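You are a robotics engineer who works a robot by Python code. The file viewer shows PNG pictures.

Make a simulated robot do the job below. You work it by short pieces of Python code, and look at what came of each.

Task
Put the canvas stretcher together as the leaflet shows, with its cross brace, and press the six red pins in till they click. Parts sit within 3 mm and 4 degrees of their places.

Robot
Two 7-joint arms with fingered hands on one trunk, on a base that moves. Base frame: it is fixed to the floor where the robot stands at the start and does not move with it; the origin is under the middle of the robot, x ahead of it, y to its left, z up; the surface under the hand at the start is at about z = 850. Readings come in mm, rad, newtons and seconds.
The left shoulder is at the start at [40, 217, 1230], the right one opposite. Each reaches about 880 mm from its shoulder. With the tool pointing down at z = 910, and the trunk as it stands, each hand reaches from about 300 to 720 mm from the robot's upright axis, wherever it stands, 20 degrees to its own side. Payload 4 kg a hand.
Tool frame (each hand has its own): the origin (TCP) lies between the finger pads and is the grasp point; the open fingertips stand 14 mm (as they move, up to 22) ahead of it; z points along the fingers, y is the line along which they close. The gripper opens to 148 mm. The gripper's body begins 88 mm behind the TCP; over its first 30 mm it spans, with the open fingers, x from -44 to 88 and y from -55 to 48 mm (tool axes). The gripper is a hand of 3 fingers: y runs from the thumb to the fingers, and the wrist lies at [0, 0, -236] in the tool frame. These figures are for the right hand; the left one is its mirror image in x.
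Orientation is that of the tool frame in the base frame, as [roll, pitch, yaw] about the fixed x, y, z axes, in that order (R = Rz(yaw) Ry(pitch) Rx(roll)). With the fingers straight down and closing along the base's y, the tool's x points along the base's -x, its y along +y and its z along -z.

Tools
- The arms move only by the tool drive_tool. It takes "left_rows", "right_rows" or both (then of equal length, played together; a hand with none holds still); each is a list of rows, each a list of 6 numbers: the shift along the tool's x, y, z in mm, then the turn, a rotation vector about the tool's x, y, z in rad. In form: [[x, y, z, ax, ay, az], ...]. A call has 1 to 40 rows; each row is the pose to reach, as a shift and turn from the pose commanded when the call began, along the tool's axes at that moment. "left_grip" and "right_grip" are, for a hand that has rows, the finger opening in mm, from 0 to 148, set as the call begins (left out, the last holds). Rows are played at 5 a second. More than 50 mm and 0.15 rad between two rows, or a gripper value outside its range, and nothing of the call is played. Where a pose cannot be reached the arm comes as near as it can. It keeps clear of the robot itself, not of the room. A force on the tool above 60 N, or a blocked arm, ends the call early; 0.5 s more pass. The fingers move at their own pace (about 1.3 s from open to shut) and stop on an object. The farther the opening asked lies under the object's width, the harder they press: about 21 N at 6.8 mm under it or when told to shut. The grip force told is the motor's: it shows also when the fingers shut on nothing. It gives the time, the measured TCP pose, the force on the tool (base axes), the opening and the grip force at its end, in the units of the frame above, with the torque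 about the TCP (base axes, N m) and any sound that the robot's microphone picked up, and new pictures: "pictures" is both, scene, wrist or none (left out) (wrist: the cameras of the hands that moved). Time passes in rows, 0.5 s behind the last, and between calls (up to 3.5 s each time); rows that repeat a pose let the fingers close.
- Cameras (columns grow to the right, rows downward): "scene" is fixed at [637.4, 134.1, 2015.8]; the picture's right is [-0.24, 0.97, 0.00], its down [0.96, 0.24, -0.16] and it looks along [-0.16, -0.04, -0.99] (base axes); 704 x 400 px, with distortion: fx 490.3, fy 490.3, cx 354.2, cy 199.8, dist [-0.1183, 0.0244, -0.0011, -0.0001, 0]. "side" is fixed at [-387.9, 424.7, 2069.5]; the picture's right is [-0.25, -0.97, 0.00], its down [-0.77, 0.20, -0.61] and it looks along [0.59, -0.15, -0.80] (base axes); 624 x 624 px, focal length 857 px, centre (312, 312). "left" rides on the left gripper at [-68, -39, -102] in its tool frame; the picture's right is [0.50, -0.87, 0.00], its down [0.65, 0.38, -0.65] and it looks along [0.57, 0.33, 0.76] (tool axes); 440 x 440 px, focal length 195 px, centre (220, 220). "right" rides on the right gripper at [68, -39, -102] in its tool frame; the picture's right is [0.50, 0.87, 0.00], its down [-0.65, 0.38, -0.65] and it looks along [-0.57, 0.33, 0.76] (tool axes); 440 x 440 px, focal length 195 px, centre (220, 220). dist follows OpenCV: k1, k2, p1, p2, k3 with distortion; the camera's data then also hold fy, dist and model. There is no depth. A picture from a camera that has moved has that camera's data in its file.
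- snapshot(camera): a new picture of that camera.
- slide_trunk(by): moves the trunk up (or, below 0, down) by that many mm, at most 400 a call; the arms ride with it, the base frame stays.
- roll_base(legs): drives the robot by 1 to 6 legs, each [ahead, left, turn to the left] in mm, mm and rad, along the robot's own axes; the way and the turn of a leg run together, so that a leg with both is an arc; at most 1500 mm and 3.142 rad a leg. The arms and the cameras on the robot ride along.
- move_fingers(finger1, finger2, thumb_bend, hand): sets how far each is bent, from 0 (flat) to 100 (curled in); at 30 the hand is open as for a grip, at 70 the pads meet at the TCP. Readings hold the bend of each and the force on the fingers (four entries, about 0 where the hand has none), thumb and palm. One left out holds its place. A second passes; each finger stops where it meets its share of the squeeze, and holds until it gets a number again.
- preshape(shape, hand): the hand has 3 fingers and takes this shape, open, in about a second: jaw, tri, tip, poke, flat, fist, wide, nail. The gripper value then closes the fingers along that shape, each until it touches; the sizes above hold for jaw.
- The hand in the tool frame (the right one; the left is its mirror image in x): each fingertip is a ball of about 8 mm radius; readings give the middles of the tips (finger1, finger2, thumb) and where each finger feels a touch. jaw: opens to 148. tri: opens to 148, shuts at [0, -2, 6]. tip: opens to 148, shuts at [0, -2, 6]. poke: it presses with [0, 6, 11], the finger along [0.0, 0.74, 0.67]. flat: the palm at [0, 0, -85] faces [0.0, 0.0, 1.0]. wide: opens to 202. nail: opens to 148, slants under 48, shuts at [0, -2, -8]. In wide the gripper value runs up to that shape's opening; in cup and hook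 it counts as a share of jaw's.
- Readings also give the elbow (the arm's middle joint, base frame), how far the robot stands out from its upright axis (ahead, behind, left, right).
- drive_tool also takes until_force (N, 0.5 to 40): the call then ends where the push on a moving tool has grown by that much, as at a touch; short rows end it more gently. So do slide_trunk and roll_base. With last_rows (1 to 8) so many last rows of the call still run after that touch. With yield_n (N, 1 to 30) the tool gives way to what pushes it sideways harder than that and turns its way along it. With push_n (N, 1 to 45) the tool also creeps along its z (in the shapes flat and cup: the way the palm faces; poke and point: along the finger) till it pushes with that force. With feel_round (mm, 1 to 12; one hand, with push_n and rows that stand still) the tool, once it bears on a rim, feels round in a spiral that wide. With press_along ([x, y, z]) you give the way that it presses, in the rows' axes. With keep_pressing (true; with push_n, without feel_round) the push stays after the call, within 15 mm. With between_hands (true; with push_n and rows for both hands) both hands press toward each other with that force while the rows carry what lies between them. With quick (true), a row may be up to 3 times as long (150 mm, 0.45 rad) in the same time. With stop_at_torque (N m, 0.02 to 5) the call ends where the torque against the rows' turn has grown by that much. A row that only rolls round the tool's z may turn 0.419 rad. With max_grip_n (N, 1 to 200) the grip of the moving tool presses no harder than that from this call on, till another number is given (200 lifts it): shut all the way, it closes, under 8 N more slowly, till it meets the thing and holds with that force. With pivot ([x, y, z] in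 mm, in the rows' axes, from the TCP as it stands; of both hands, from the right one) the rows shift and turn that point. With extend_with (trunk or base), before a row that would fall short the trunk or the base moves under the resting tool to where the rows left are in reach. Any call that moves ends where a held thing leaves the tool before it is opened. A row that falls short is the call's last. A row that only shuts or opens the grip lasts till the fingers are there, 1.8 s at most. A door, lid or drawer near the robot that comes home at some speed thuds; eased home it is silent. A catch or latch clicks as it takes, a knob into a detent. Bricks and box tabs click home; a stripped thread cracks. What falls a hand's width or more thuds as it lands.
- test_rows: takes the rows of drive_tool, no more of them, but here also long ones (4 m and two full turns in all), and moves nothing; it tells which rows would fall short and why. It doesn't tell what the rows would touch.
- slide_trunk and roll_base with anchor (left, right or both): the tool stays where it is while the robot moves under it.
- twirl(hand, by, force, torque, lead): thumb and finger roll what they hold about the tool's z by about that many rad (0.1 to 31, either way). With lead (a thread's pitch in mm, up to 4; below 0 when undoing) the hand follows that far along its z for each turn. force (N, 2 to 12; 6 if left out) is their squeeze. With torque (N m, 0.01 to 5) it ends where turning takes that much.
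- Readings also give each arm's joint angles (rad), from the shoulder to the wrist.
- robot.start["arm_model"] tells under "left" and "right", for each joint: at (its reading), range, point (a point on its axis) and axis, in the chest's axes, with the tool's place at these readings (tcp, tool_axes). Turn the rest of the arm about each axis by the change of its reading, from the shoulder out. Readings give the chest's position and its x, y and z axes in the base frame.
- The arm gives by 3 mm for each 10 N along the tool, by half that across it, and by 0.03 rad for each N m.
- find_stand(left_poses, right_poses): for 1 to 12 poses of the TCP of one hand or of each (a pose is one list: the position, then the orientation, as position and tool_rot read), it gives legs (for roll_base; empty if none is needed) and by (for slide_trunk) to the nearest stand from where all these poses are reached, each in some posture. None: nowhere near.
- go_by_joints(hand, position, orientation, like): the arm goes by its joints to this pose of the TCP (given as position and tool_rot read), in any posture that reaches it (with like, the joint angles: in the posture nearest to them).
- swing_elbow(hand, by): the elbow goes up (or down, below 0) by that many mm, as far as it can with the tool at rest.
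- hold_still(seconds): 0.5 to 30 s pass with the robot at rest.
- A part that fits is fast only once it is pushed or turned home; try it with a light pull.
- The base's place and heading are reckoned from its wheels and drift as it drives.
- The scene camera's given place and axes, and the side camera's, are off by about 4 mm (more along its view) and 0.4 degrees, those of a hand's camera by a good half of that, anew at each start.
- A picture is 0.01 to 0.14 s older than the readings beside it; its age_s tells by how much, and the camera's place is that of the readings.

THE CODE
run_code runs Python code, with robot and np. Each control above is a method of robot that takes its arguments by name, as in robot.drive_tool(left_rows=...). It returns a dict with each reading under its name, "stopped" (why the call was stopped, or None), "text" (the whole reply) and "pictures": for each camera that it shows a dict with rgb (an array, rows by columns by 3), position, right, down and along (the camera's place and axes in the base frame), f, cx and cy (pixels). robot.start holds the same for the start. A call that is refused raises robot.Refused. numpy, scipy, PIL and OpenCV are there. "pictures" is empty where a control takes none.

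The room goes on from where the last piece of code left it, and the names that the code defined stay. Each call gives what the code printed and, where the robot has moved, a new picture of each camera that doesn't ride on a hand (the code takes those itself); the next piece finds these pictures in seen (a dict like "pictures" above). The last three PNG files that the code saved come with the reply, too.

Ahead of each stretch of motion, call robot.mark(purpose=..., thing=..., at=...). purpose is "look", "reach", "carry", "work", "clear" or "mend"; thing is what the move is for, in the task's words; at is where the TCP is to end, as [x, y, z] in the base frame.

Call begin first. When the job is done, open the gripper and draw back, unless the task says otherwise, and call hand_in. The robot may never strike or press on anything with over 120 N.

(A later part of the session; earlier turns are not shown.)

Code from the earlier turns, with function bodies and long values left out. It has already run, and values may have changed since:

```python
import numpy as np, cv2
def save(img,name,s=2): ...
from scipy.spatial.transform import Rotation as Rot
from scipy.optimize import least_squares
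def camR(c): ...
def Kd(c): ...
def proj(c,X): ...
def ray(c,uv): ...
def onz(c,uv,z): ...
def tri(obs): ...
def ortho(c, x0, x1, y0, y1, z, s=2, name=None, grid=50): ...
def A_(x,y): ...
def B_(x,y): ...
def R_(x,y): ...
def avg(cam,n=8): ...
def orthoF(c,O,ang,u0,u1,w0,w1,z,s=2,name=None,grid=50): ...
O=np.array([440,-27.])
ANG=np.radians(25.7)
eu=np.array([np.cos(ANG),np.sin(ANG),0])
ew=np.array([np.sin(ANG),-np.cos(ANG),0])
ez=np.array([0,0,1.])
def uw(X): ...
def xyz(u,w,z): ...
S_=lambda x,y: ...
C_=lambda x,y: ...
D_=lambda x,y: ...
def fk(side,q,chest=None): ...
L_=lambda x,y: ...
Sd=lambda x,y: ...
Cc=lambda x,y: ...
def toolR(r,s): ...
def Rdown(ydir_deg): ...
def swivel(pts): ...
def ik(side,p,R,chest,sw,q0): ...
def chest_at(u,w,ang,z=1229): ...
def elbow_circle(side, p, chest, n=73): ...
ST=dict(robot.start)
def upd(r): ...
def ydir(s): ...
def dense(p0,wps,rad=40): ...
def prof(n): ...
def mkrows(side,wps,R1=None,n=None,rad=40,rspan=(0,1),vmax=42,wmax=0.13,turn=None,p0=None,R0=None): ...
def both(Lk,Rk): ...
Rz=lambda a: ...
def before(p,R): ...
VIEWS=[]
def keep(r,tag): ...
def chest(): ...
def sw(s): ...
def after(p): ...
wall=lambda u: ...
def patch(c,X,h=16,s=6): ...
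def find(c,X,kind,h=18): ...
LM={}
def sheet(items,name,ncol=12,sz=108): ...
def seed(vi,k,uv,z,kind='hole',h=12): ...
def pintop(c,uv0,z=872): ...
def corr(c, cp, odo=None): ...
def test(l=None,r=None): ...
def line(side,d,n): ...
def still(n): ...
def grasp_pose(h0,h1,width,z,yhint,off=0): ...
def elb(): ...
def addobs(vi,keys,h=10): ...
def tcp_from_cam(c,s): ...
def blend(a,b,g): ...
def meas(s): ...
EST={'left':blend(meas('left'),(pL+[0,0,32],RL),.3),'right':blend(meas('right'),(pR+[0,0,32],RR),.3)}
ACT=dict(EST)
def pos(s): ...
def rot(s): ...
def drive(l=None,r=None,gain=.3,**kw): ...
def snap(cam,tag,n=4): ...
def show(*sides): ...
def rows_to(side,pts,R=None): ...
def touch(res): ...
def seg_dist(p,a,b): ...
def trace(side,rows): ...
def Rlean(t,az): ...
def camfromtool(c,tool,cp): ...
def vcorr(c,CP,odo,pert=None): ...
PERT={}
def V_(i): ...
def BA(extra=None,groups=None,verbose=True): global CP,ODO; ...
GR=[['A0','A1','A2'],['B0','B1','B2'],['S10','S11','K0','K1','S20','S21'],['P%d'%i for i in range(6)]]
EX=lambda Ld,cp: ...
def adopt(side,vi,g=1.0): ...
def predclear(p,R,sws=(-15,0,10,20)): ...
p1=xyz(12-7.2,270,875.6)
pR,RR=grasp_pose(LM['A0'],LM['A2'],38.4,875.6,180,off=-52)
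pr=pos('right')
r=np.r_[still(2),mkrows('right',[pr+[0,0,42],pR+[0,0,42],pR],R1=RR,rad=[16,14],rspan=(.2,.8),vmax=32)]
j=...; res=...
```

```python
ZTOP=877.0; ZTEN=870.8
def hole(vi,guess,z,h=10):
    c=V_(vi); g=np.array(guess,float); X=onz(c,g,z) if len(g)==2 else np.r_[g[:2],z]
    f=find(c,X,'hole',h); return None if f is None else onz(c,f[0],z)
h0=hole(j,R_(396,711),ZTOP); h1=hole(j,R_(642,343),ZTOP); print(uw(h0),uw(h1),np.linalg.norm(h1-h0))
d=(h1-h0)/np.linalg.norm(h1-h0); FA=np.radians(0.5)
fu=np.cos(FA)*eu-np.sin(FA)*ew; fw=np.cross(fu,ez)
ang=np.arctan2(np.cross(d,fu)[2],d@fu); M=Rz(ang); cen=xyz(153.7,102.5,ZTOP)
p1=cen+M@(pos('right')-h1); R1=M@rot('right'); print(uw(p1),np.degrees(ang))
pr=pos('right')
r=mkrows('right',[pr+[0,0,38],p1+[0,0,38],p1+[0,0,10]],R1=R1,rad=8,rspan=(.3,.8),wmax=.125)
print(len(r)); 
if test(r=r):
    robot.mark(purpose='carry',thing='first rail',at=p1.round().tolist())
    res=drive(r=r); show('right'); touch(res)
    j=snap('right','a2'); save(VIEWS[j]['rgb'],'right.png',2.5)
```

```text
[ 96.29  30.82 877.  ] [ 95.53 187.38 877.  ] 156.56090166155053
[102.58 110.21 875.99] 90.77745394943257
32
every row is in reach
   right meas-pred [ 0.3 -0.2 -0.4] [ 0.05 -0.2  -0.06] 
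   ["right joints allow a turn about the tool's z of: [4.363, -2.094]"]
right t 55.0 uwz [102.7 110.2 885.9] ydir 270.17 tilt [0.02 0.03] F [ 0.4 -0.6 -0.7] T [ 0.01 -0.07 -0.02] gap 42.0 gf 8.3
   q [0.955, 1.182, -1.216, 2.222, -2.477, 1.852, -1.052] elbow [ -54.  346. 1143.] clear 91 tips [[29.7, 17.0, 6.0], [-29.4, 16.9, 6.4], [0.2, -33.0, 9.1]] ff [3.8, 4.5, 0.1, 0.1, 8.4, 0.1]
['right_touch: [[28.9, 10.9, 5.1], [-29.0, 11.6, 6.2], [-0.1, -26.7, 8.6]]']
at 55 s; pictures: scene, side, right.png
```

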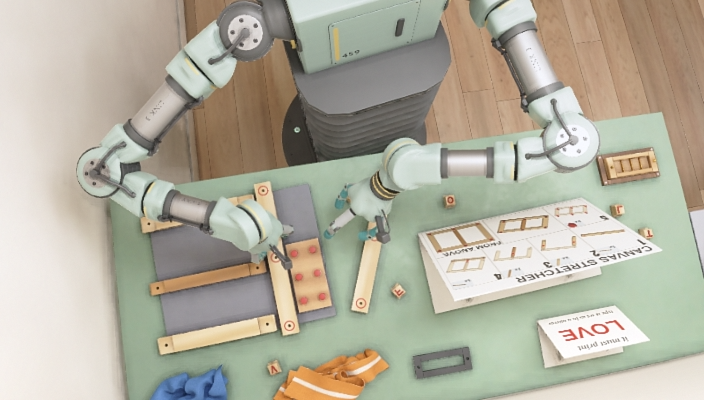

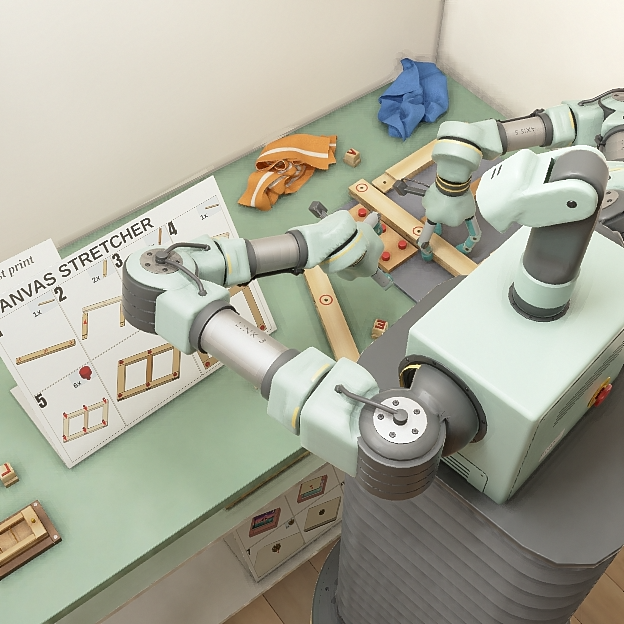

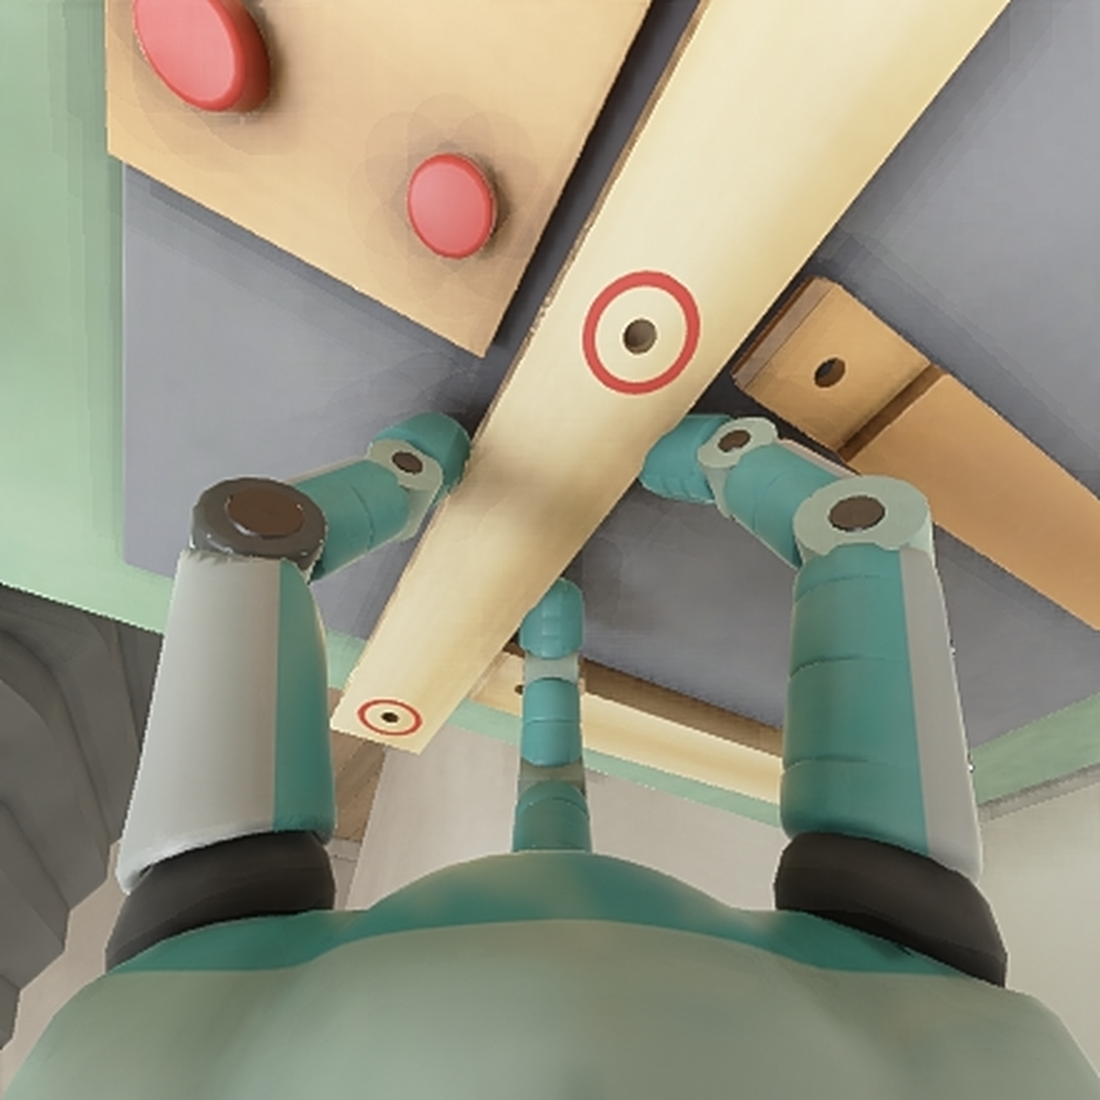

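```python
k=snap('scene','a2',6)
orthoF(V_(k),O,ANG,-60,360,-30,430,882,s=3,name='a.png',grid=20)
print(uw(hole(k,xyz(312,102,0),883)),uw(hole(k,xyz(-5,102,0),889)))
# fit of hand pose from the pins and rail pose in hand
for nm,uv in (('P1',R_(449,207)),):
    f=pintop(V_(j),uv,LM[nm][2]); print(nm,uw(onz(V_(j),f[0],LM[nm][2])),uw(LM[nm]),f[2])
def ringfit(c,X,z):
    X=np.r_[X[:2],z]
    for it in range(3):
        im,UU,WW=patch(c,X,16); f=im.astype(float); rr=np.hypot(UU,WW)
        red=(f[...,0]-f[...,1])/(f[...,0]+f[...,1]+20); bg=np.median(red[(rr>5)&(rr<8)]); top=np.percentile(red[(rr>8.5)&(rr<13.5)],85)
        w=np.clip((red-bg)/(top-bg)-.25,0,.5)*(rr>7.5)*(rr<14.5)*(f[...,0]>f[...,2]); m=w>0
        s=least_squares(lambda x:np.sqrt(w[m])*(np.hypot(UU[m]-x[0],WW[m]-x[1])-x[2]),[0,0,11.],loss='soft_l1')
        X=X+eu*s.x[0]+ew*s.x[1]
    return X,s.x[2]
for vi,X,z in [(23,LM['A1'],877),(j-2,LM['A1'],877),(j-1,h1,877),(20,LM['A1'],877),(14,LM['B1'],869.2),(12,LM['B1'],869.2),(4,LM['B1'],869.2),(8,LM['B2'],869.2),(j,cen,887)]:
    Y,rad=ringfit(V_(vi),X,z); print(vi,uw(Y).round(2),round(rad,3),'cam z',V_(vi)['position'][2].round(1))
```

```text
[311.9  101.16 883.  ] [ -5.47 102.1  889.  ]
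P1 [153.63  59.1  880.56] [153.19  59.39 880.56] 13.85427231466257
23 [ 97.29 187.91 877.  ] 10.732 cam z 998.5
26 [ 97.88 187.11 877.  ] 10.585 cam z 978.3
27 [ 95.31 187.34 877.  ] 10.585 cam z 978.3
20 [ 96.69 187.63 877.  ] 10.724 cam z 976.8
14 [  40.02 -453.72  869.2 ] 10.708 cam z 971.5
12 [  40.08 -453.62  869.2 ] 10.694 cam z 999.2
4 [  40.03 -453.91  869.2 ] 10.701 cam z 1091.2
8 [  47.35 -612.44  869.2 ] 10.703 cam z 1091.8
28 [154.5  101.16 887.  ] 10.403 cam z 988.3
at 55 s; pictures: a.png
```

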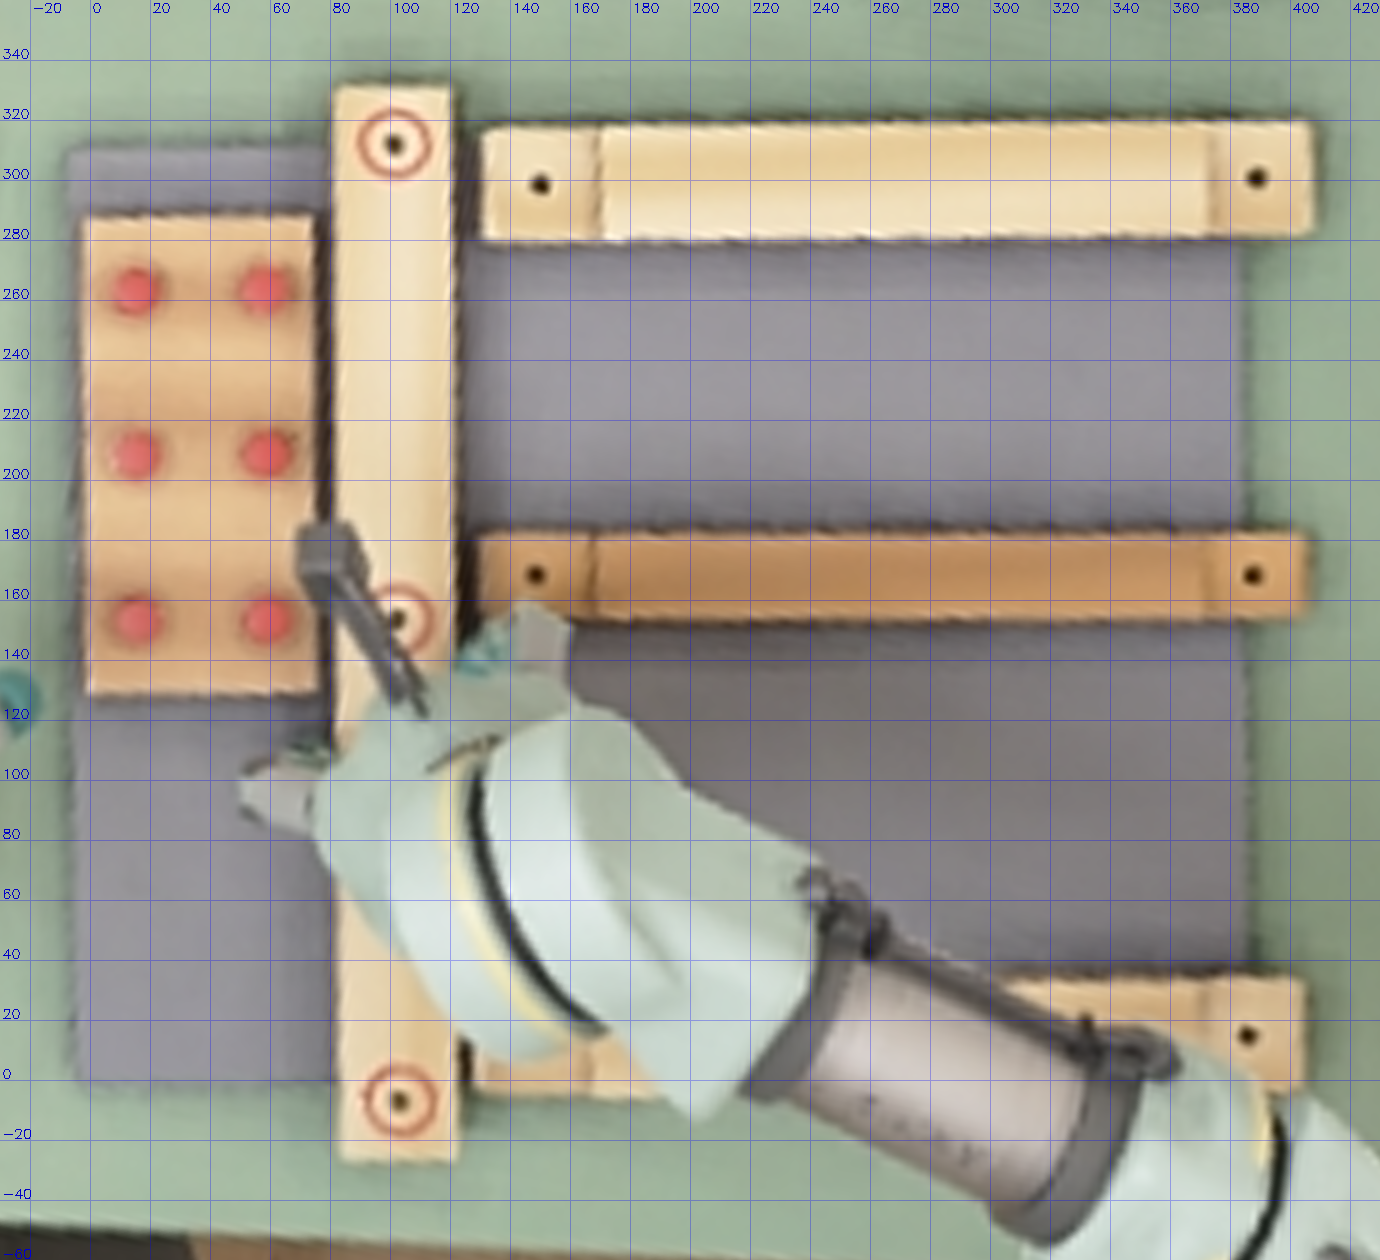

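```python
r=np.array([np.r_[rot('right').T@(np.array([0,0,-z])+0.5*ew*min(1,z/5)),0,0,0] for z in (2.5,5.5,8,9.5,10.2)])
res=drive(r=r); show('right')
j=snap('right','a3'); print(ringfit(V_(j),cen,877))
robot.mark(purpose='reach',thing='first rail, to hold it down',at=xyz(152,102,890).round().tolist())
res=upd(robot.preshape(shape='poke',hand='left')); show('left'); print(ST['left_bend'])
i=snap('left','poke'); save(VIEWS[i]['rgb'],'left.png',2.5)
sd=avg('side',4); save(sd['rgb'][190:320,290:430],'a.png',9)
sc=avg('scene',4); save(sc['rgb'][150:270,300:440],'b.png',9)
```

```text
right meas-pred [-0.8  0.6  0.6] [ 0.24 -0.18  0.03] 
   ["right joints allow a turn about the tool's z of: [4.363, -2.094]"]
right t 56.0 uwz [102.4 110.9 876.7] ydir 270.18 tilt [ 0.1  -0.01] F [-0.5  0.5  2.9] T [ 0.1   0.03 -0.01] gap 42.2 gf 9.1
   q [0.932, 1.182, -1.22, 2.211, -2.485, 1.824, -1.047] elbow [ -53.  342. 1141.] clear 95 tips [[29.7, 17.0, 6.0], [-29.4, 16.9, 6.4], [0.2, -33.0, 9.1]] ff [4.2, 4.6, 0.0, 0.0, 8.8, 0.0]
(array([622.8 , -53.18, 877.  ]), np.float64(10.662874398961694))
left t 57.6 uwz [119.9 -70.2 964.9] ydir 115.04 tilt [14.9  31.95] F [-0.2  0.5 -0.4] T [0.   0.02 0.05] gap 0.0 gf 0.1
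   q [1.569, 0.173, -1.847, 2.079, -2.524, 1.011, 0.677] elbow [  91. -472. 1226.]  tips [[-13.8, 8.3, -30.9], [14.7, 8.1, -31.3], [0.2, 2.2, 6.5]] ff [0.0, 0.0, 0.1, 0.0, 0.0, 0.1]
[79.0, 78.0, 94.0]
at 58 s; pictures: scene, side, left.png, a.png, b.png
```

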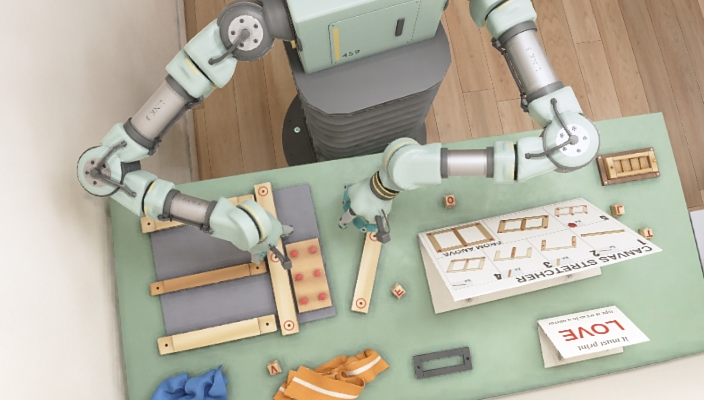

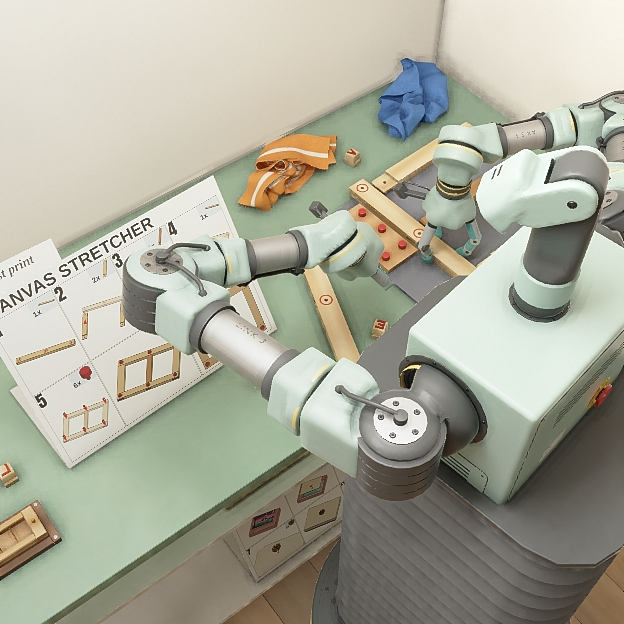

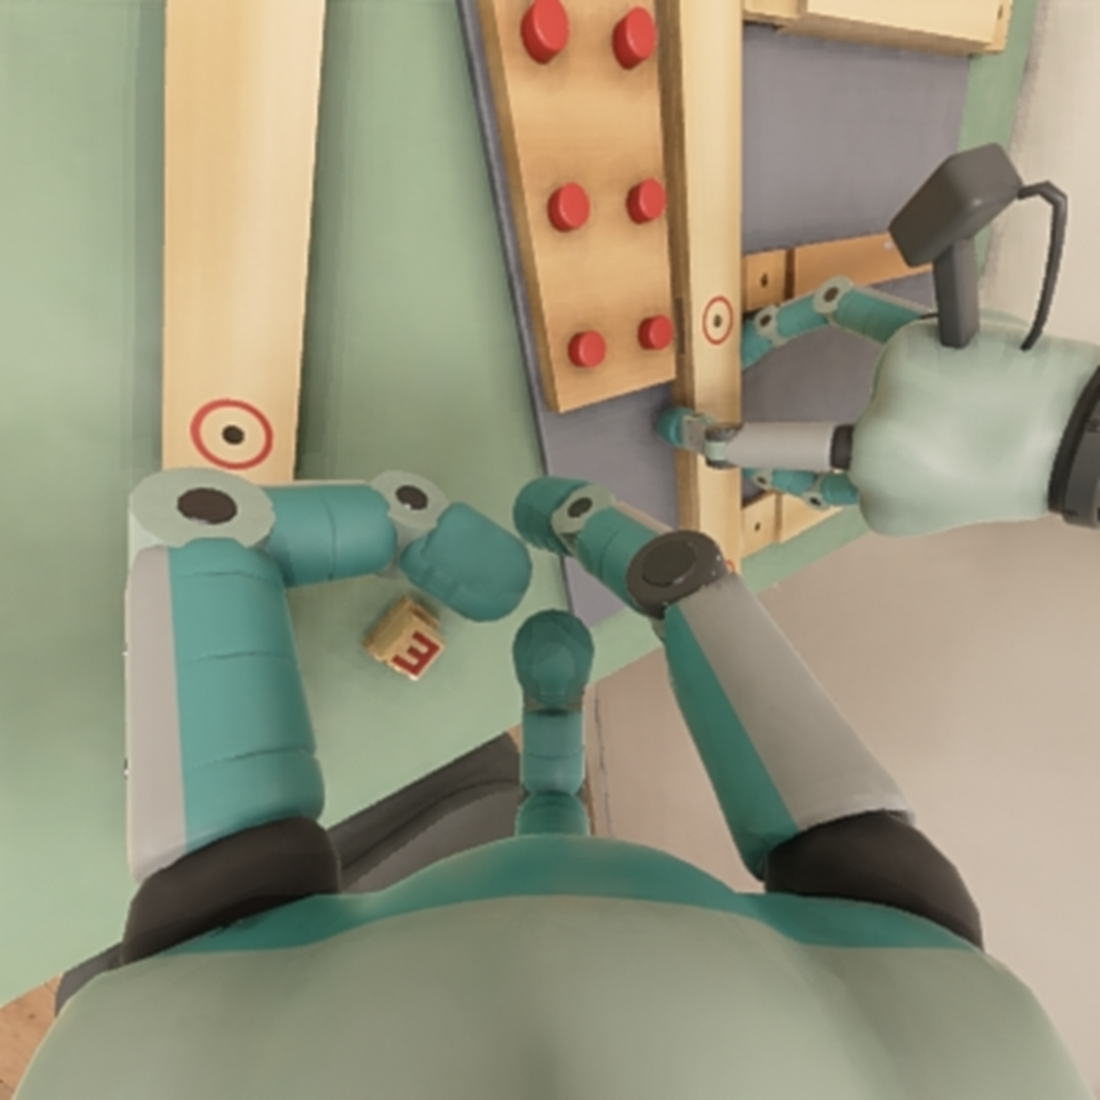

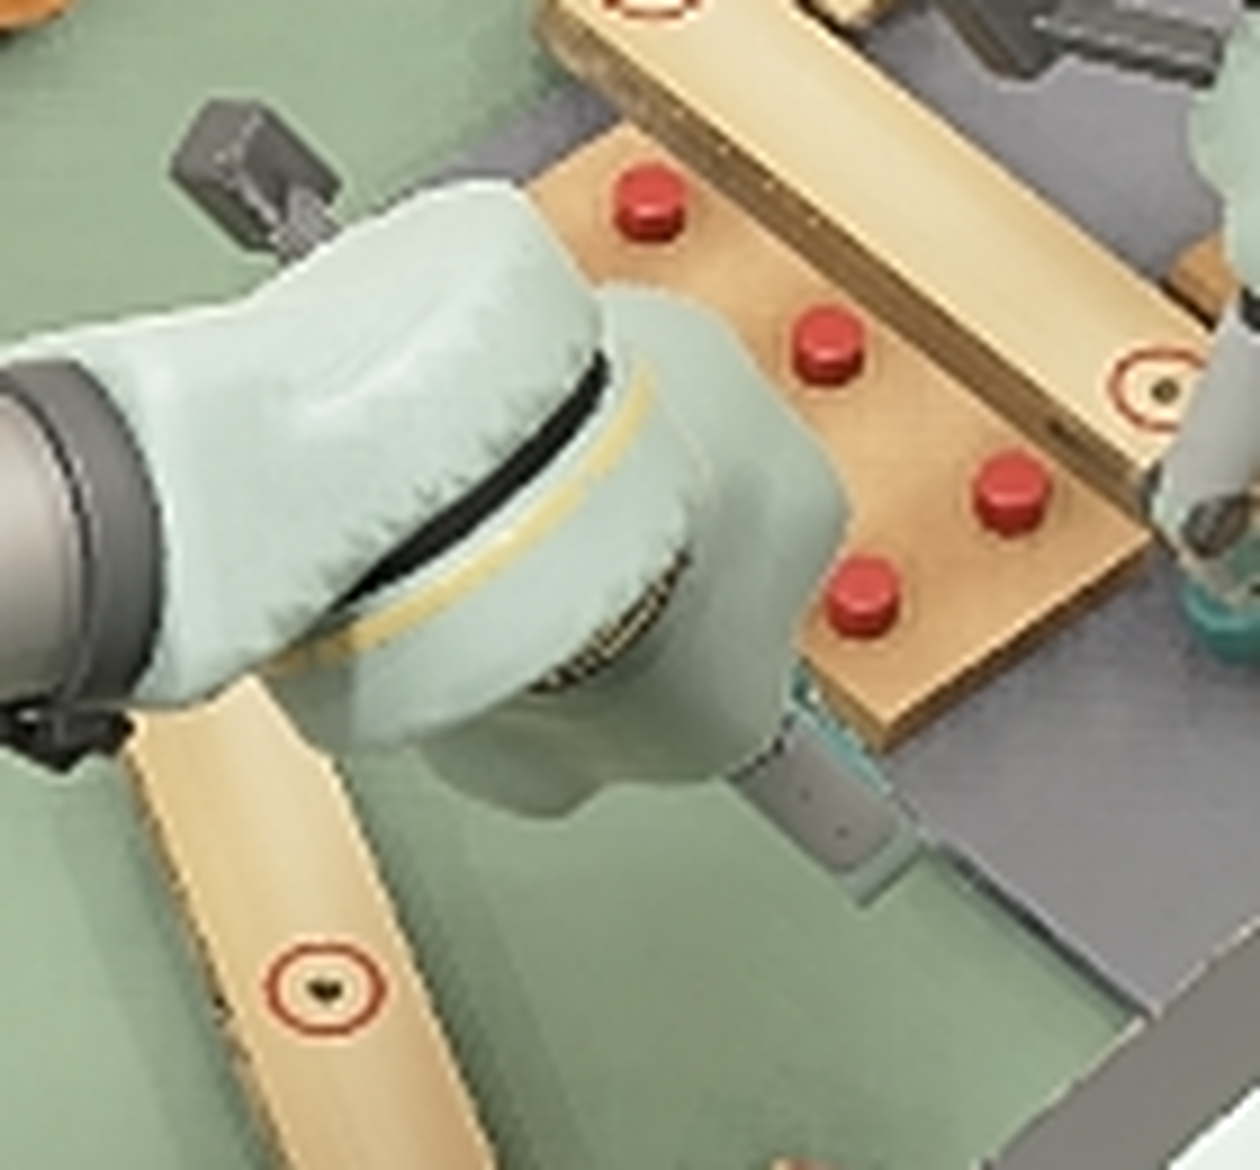

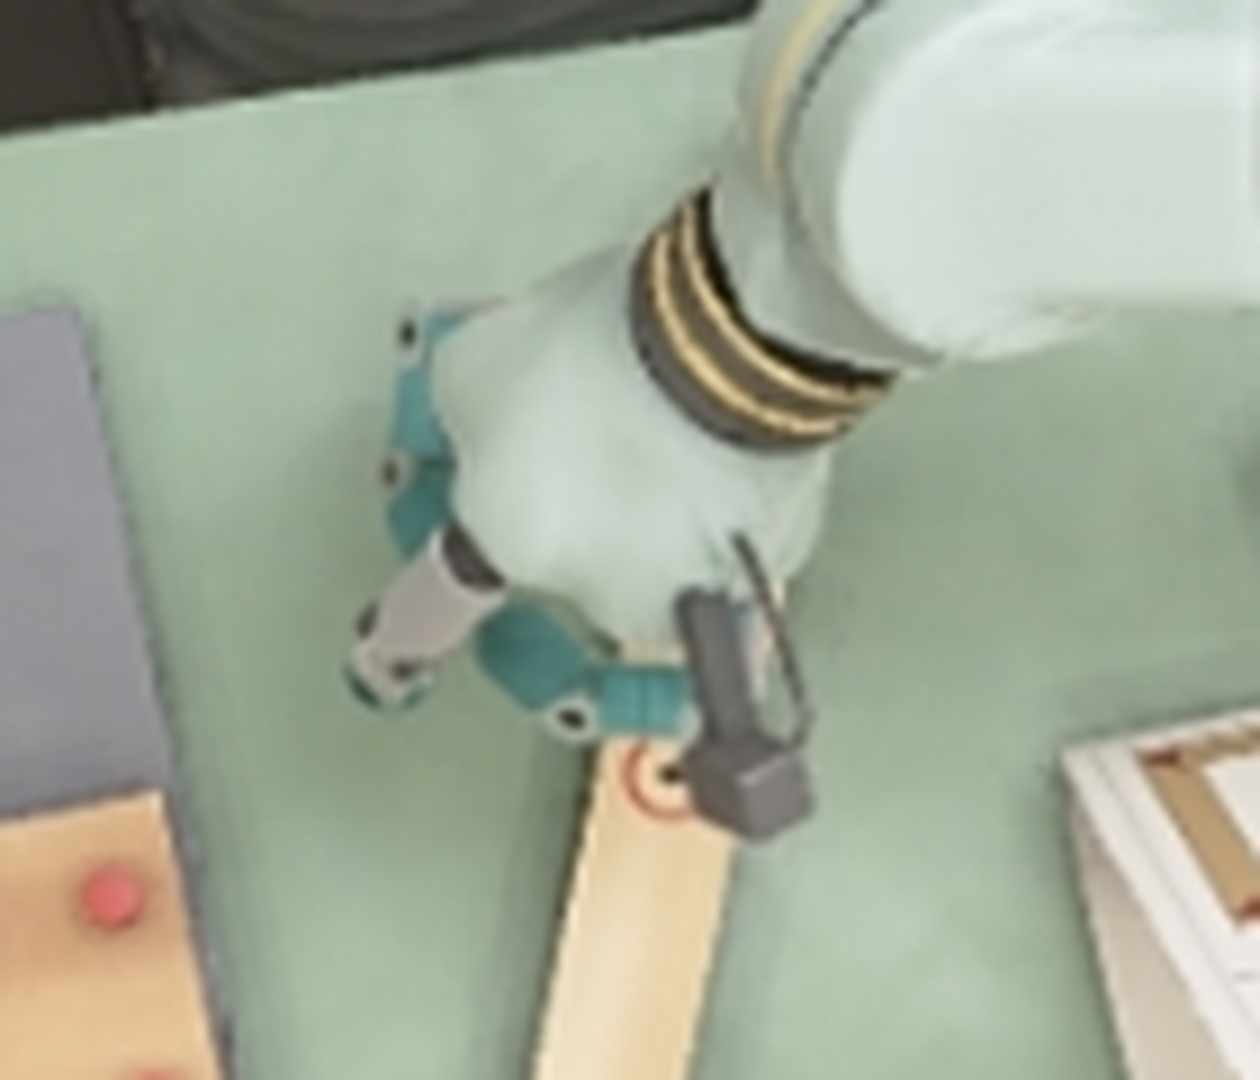

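```python
s_l=hole(27,R_(778,583),ZTEN); s_r=hole(k,xyz(15,390,0),ZTEN); print(uw(s_l),uw(s_r),np.linalg.norm(s_l-s_r))
s_l2=hole(i,R_(758,527),ZTEN); print(uw(s_l2))
pR,RR=grasp_pose(s_l,s_r,38.4,875.4,180); pR=pR-1.0*RR[:,1]; print(uw(pR))
RLp=Rlean(35,70); tipL=np.array([0.2,2.2,6.5]); pLp=xyz(130,102,877+9.3)-RLp@tipL
pr=pos('right'); pl=pos('left')
l,r=both(dict(wps=[pl+(pLp-pl)*[1,1,0]+[0,0,-35],pLp+[0,0,8]],R1=RLp,rad=30),dict(wps=[pr+[0,0,42],pR+[0,0,42],pR],R1=RR,rad=[14,14],rspan=(.12,.86),wmax=.14))
l=np.r_[still(2),l]; r=np.r_[still(2),r]
for (p,R),(p2,R2) in zip(trace('left',l),trace('right',r)): print(uw(p).round(),uw(p2).round(),round(np.linalg.norm(p-p2)),round(np.linalg.norm(p+R@[0,-30,-50]-(p2+R2@[68,-39,-102]))))
test(l,r)
```

```text
[ 14.13 148.78 870.8 ] [ 12.55 390.34 870.8 ] 241.56747684690833
[ 11.8  146.29 870.8 ]
[  5.27 269.51 875.4 ]
[120. -70. 965.] [102. 111. 876.] 203 164
[120. -70. 965.] [102. 111. 876.] 203 164
[120. -68. 964.] [102. 111. 879.] 199 161
[120. -62. 963.] [102. 111. 886.] 191 154
[121. -54. 961.] [102. 111. 898.] 177 143
[121. -42. 959.] [101. 113. 913.] 163 136
[122. -30. 957.] [ 93. 126. 918.] 163 144
[123. -17. 954.] [ 85. 140. 918.] 166 154
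[124.  -5. 951.] [ 76. 155. 918.] 170 164
[124.   8. 949.] [ 67. 169. 918.] 174 175
[125.  20. 946.] [ 58. 183. 918.] 179 186
[126.  33. 944.] [ 49. 198. 918.] 184 198
[126.  45. 941.] [ 40. 212. 918.] 189 211
[127.  58. 939.] [ 32. 226. 918.] 195 223
[128.  70. 936.] [ 23. 241. 917.] 201 236
[129.  83. 933.] [ 14. 255. 917.] 208 249
[129.  94. 927.] [  6. 268. 912.] 213 261
[130. 100. 917.] [  5. 270. 897.] 211 257
[130. 100. 908.] [  5. 270. 885.] 211 257
[130. 100. 903.] [  5. 270. 878.] 212 257
[130. 100. 901.] [  5. 270. 875.] 212 256
every row is in reach
at 58 s; pictures: scene, side
```

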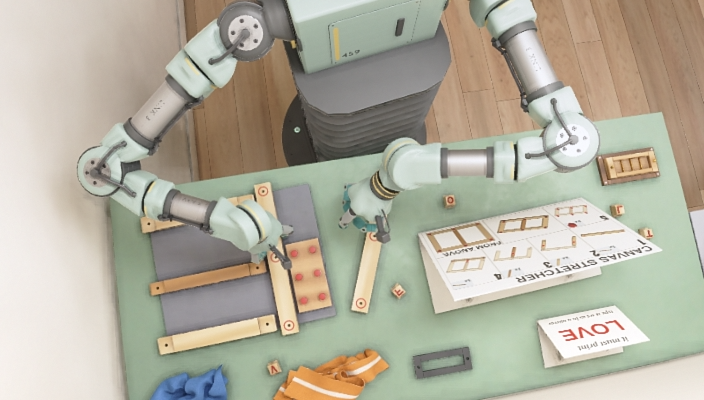

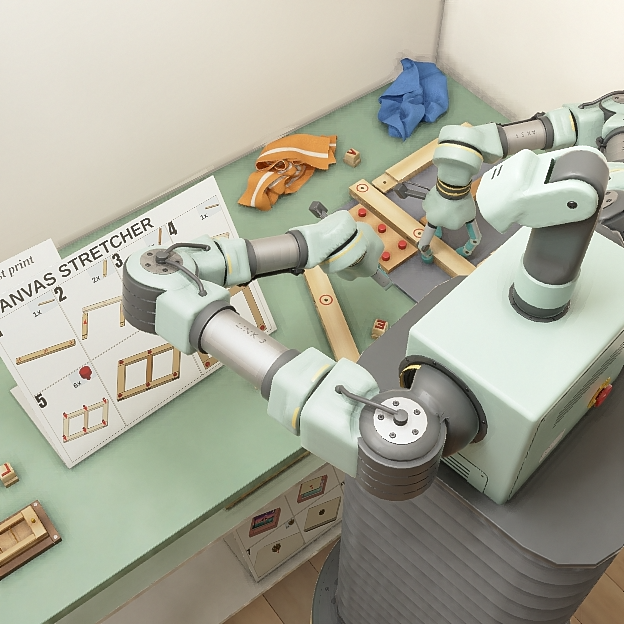

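```python
RR=Rdown(180.1); pR=xyz(4.8,269.5,875.4)
l,r=both(dict(wps=[pl+(pLp-pl)*[1,1,0]+[0,0,-35],pLp+[0,0,6]],R1=RLp,rad=30),dict(wps=[pr+[0,0,42],pR+[0,0,42],pR],R1=RR,rad=[14,14],rspan=(.12,.86),wmax=.14))
l=np.r_[still(2),l]; r=np.r_[still(2),r]
robot.mark(purpose='reach',thing='near side bar; left thumb over the first rail',at=pR.round().tolist())
res=drive(l,r,right_grip=68); show()
i=snap('left','h0'); j=snap('right','b0')
save(VIEWS[i]['rgb'],'left.png',2.5); save(VIEWS[j]['rgb'],'right.png',2.5)
```

```text
left meas-pred [0.8 0.5 0.9] [-0.01 -0.07 -0.16] 
   right meas-pred [-0.1 -0.  -0.4] [-0.32  0.21  0.11] 
   ["left joints allow a turn about the tool's z of: [3.665, -3.142]", "right joints allow a turn about the tool's z of: [2.618, -3.316]"]
left t 63.3 uwz [129.8 100.3 899.1] ydir 109.94 tilt [11.23 30.9 ] F [-0.6 -0.1  0.2] T [ 0.02 -0.02 -0.01] gap 0.0 gf 0.1
   q [1.428, -0.305, -1.885, 1.438, -2.29, 0.883, 0.429] elbow [  76. -295. 1174.]  tips [[-16.2, 9.8, -33.5], [16.9, 8.4, -32.0], [0.1, 0.7, 6.3]] ff [0.0, 0.0, 0.1, 0.1, 0.0, 0.0]
right t 63.3 uwz [  4.8 269.5 875.3] ydir 180.13 tilt [-0.1   0.06] F [ 0.6 -1.   0.1] T [ 0.04 -0.02  0.  ] gap 68.5 gf 0.1
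   q [0.689, 1.717, -1.271, 2.225, -2.197, 1.241, 0.358] elbow [-197.  398. 1259.] clear 32 tips [[36.4, 20.7, 5.9], [-37.0, 21.3, 6.2], [0.2, -42.0, 6.1]] ff [0.1, 0.1, 0.0, 0.1, 0.0, 0.0]
at 63 s; pictures: scene, side, left.png, right.png
```

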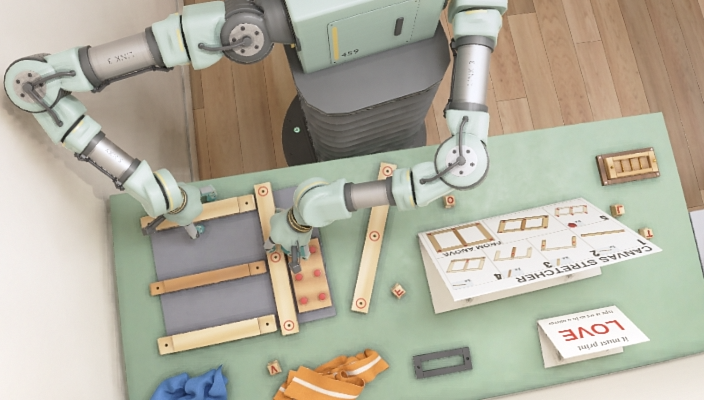

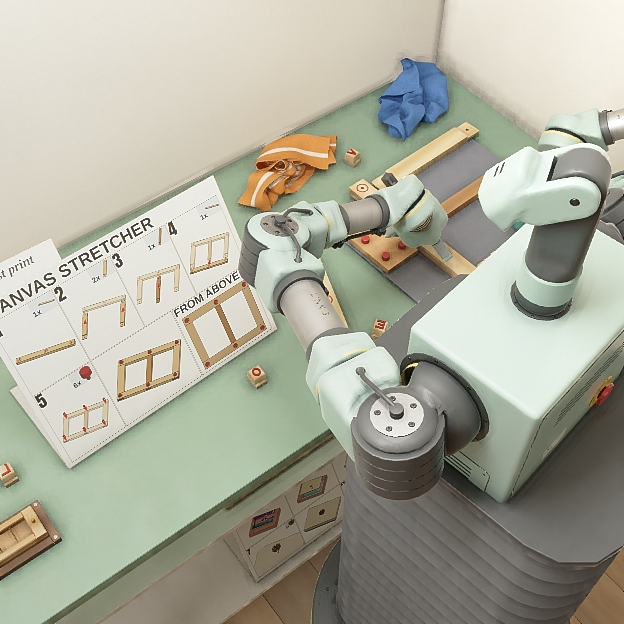

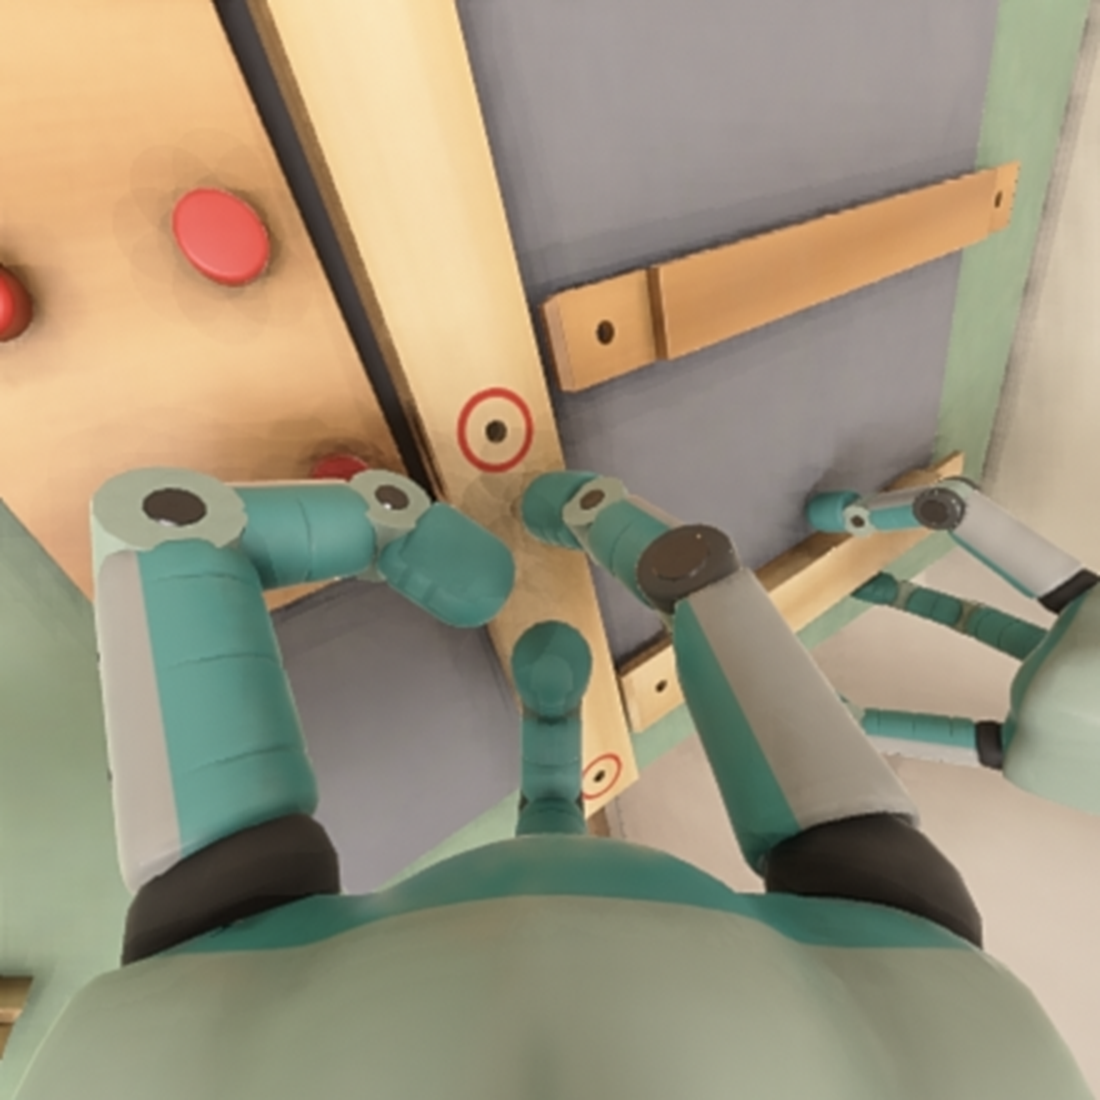

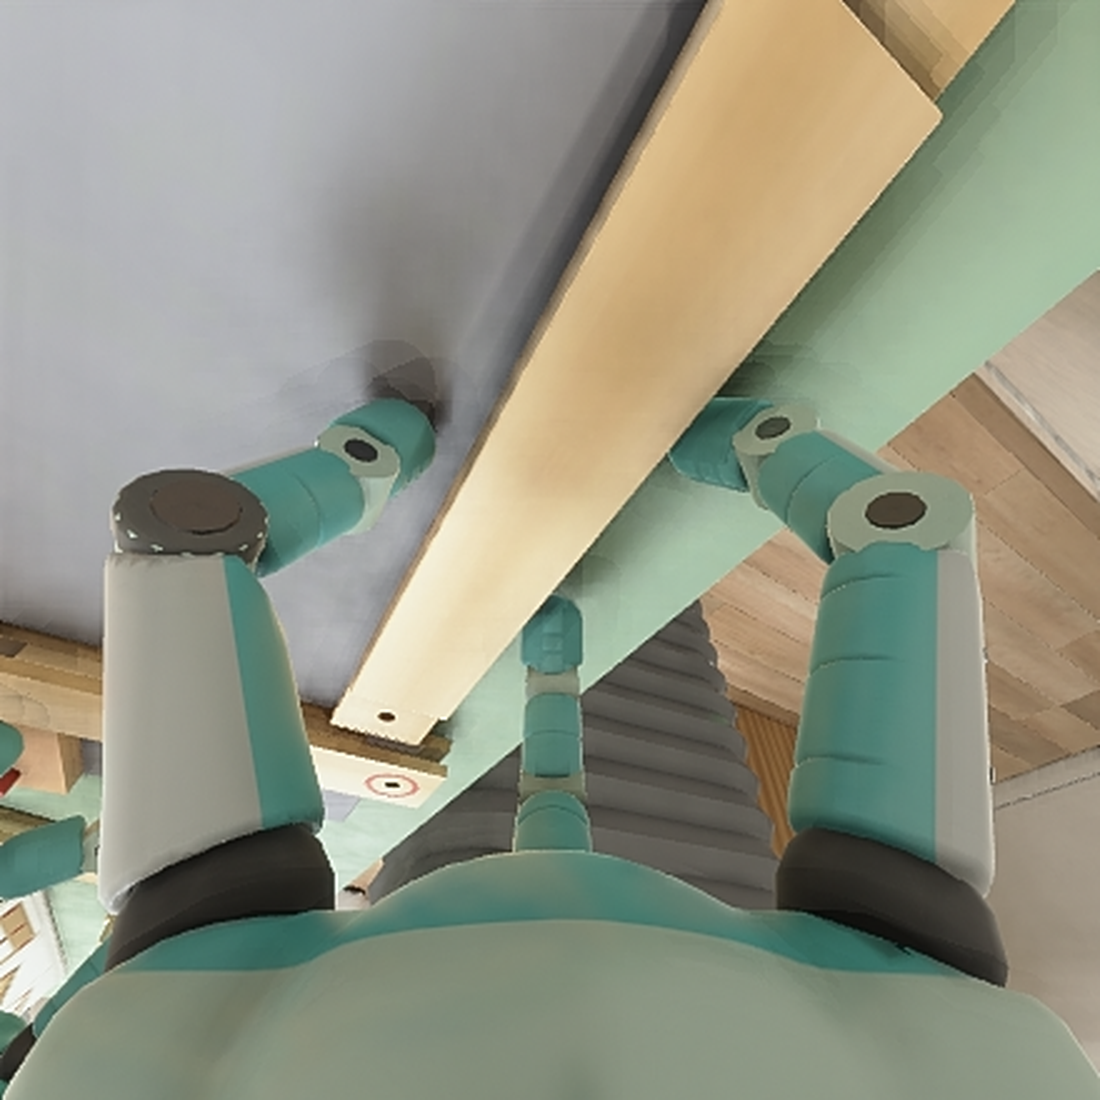

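```python
robot.mark(purpose='work',thing='hold the first rail down',at=pLp.round().tolist())
dn=(rot('left').T@(-ez)).tolist()
l=np.r_[line('left',[0,0,-4],2),np.repeat(line('left',[0,0,-4],1),6,0)]
res=drive(l=l,push_n=15,press_along=dn,keep_pressing=True); show('left'); touch(res)
robot.mark(purpose='reach',thing='near side bar',at=pos('right').round().tolist())
res=upd(robot.move_fingers(finger1=57,finger2=57,thumb_bend=62,hand='right')); show(); touch(res)
i=snap('left','h1'); j=snap('right','b1'); k=snap('scene','b1',6)
save(VIEWS[i]['rgb'],'left.png',2.5); save(VIEWS[j]['rgb'][240:360,90:210],'right.png',9)
orthoF(V_(k),O,ANG,-60,360,-30,430,ZTEN+3,s=3,name='a.png',grid=20)
```

```text
left meas-pred [  0.2   2.5 -10.4] [-0.18 -0.51 -0.19] RESET
   ["left joints allow a turn about the tool's z of: [3.665, -3.142]"]
left t 65.2 uwz [129.4 101.1 888.7] ydir 109.59 tilt [11.44 31.25] F [-1.2 -3.1 14.9] T [-0.09  0.02  0.02] gap 0.0 gf 0.0
   q [1.398, -0.307, -1.895, 1.419, -2.311, 0.866, 0.429] elbow [  74. -296. 1167.]  tips [[-16.2, 9.8, -33.5], [16.9, 8.4, -32.0], [0.2, 1.6, 6.6]] ff [0.0, 0.0, 0.1, 0.0, 15.3, 0.0]
['left_touch: [-, -, [1.9, 1.6, 15.2]]']
left t 66.5 uwz [129.4 101.1 888.7] ydir 109.59 tilt [11.44 31.25] F [-1.2 -4.1 13.8] T [-0.04  0.    0.02] gap 0.0 gf 0.0
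   q [1.398, -0.307, -1.897, 1.419, -2.311, 0.866, 0.429] elbow [  74. -296. 1167.]  tips [[-16.2, 9.8, -33.5], [16.9, 8.4, -32.0], [0.4, 0.3, 6.2]] ff [0.0, 0.1, 0.1, 0.1, 14.5, 0.1]
right t 66.5 uwz [  4.8 269.5 875.3] ydir 180.13 tilt [-0.1   0.06] F [-0.8 -0.4 -0.2] T [-0.02 -0.01 -0.02] gap 42.2 gf 11.2
   q [0.689, 1.716, -1.269, 2.22, -2.194, 1.241, 0.353] elbow [-196.  396. 1256.] clear 34 tips [[30.1, 19.8, 5.8], [-30.5, 19.7, 6.7], [0.4, -28.7, 7.5]] ff [5.5, 5.6, 0.0, 0.0, 11.3, 0.0]
['left_touch: [-, -, [1.5, 0.1, 15.0]]', 'right_touch: [[30.2, 13.7, 6.0], [-29.4, 14.1, 6.1], [0.5, -23.9, 6.8]]']
at 67 s; pictures: scene, side, left.png, right.png, a.png
```

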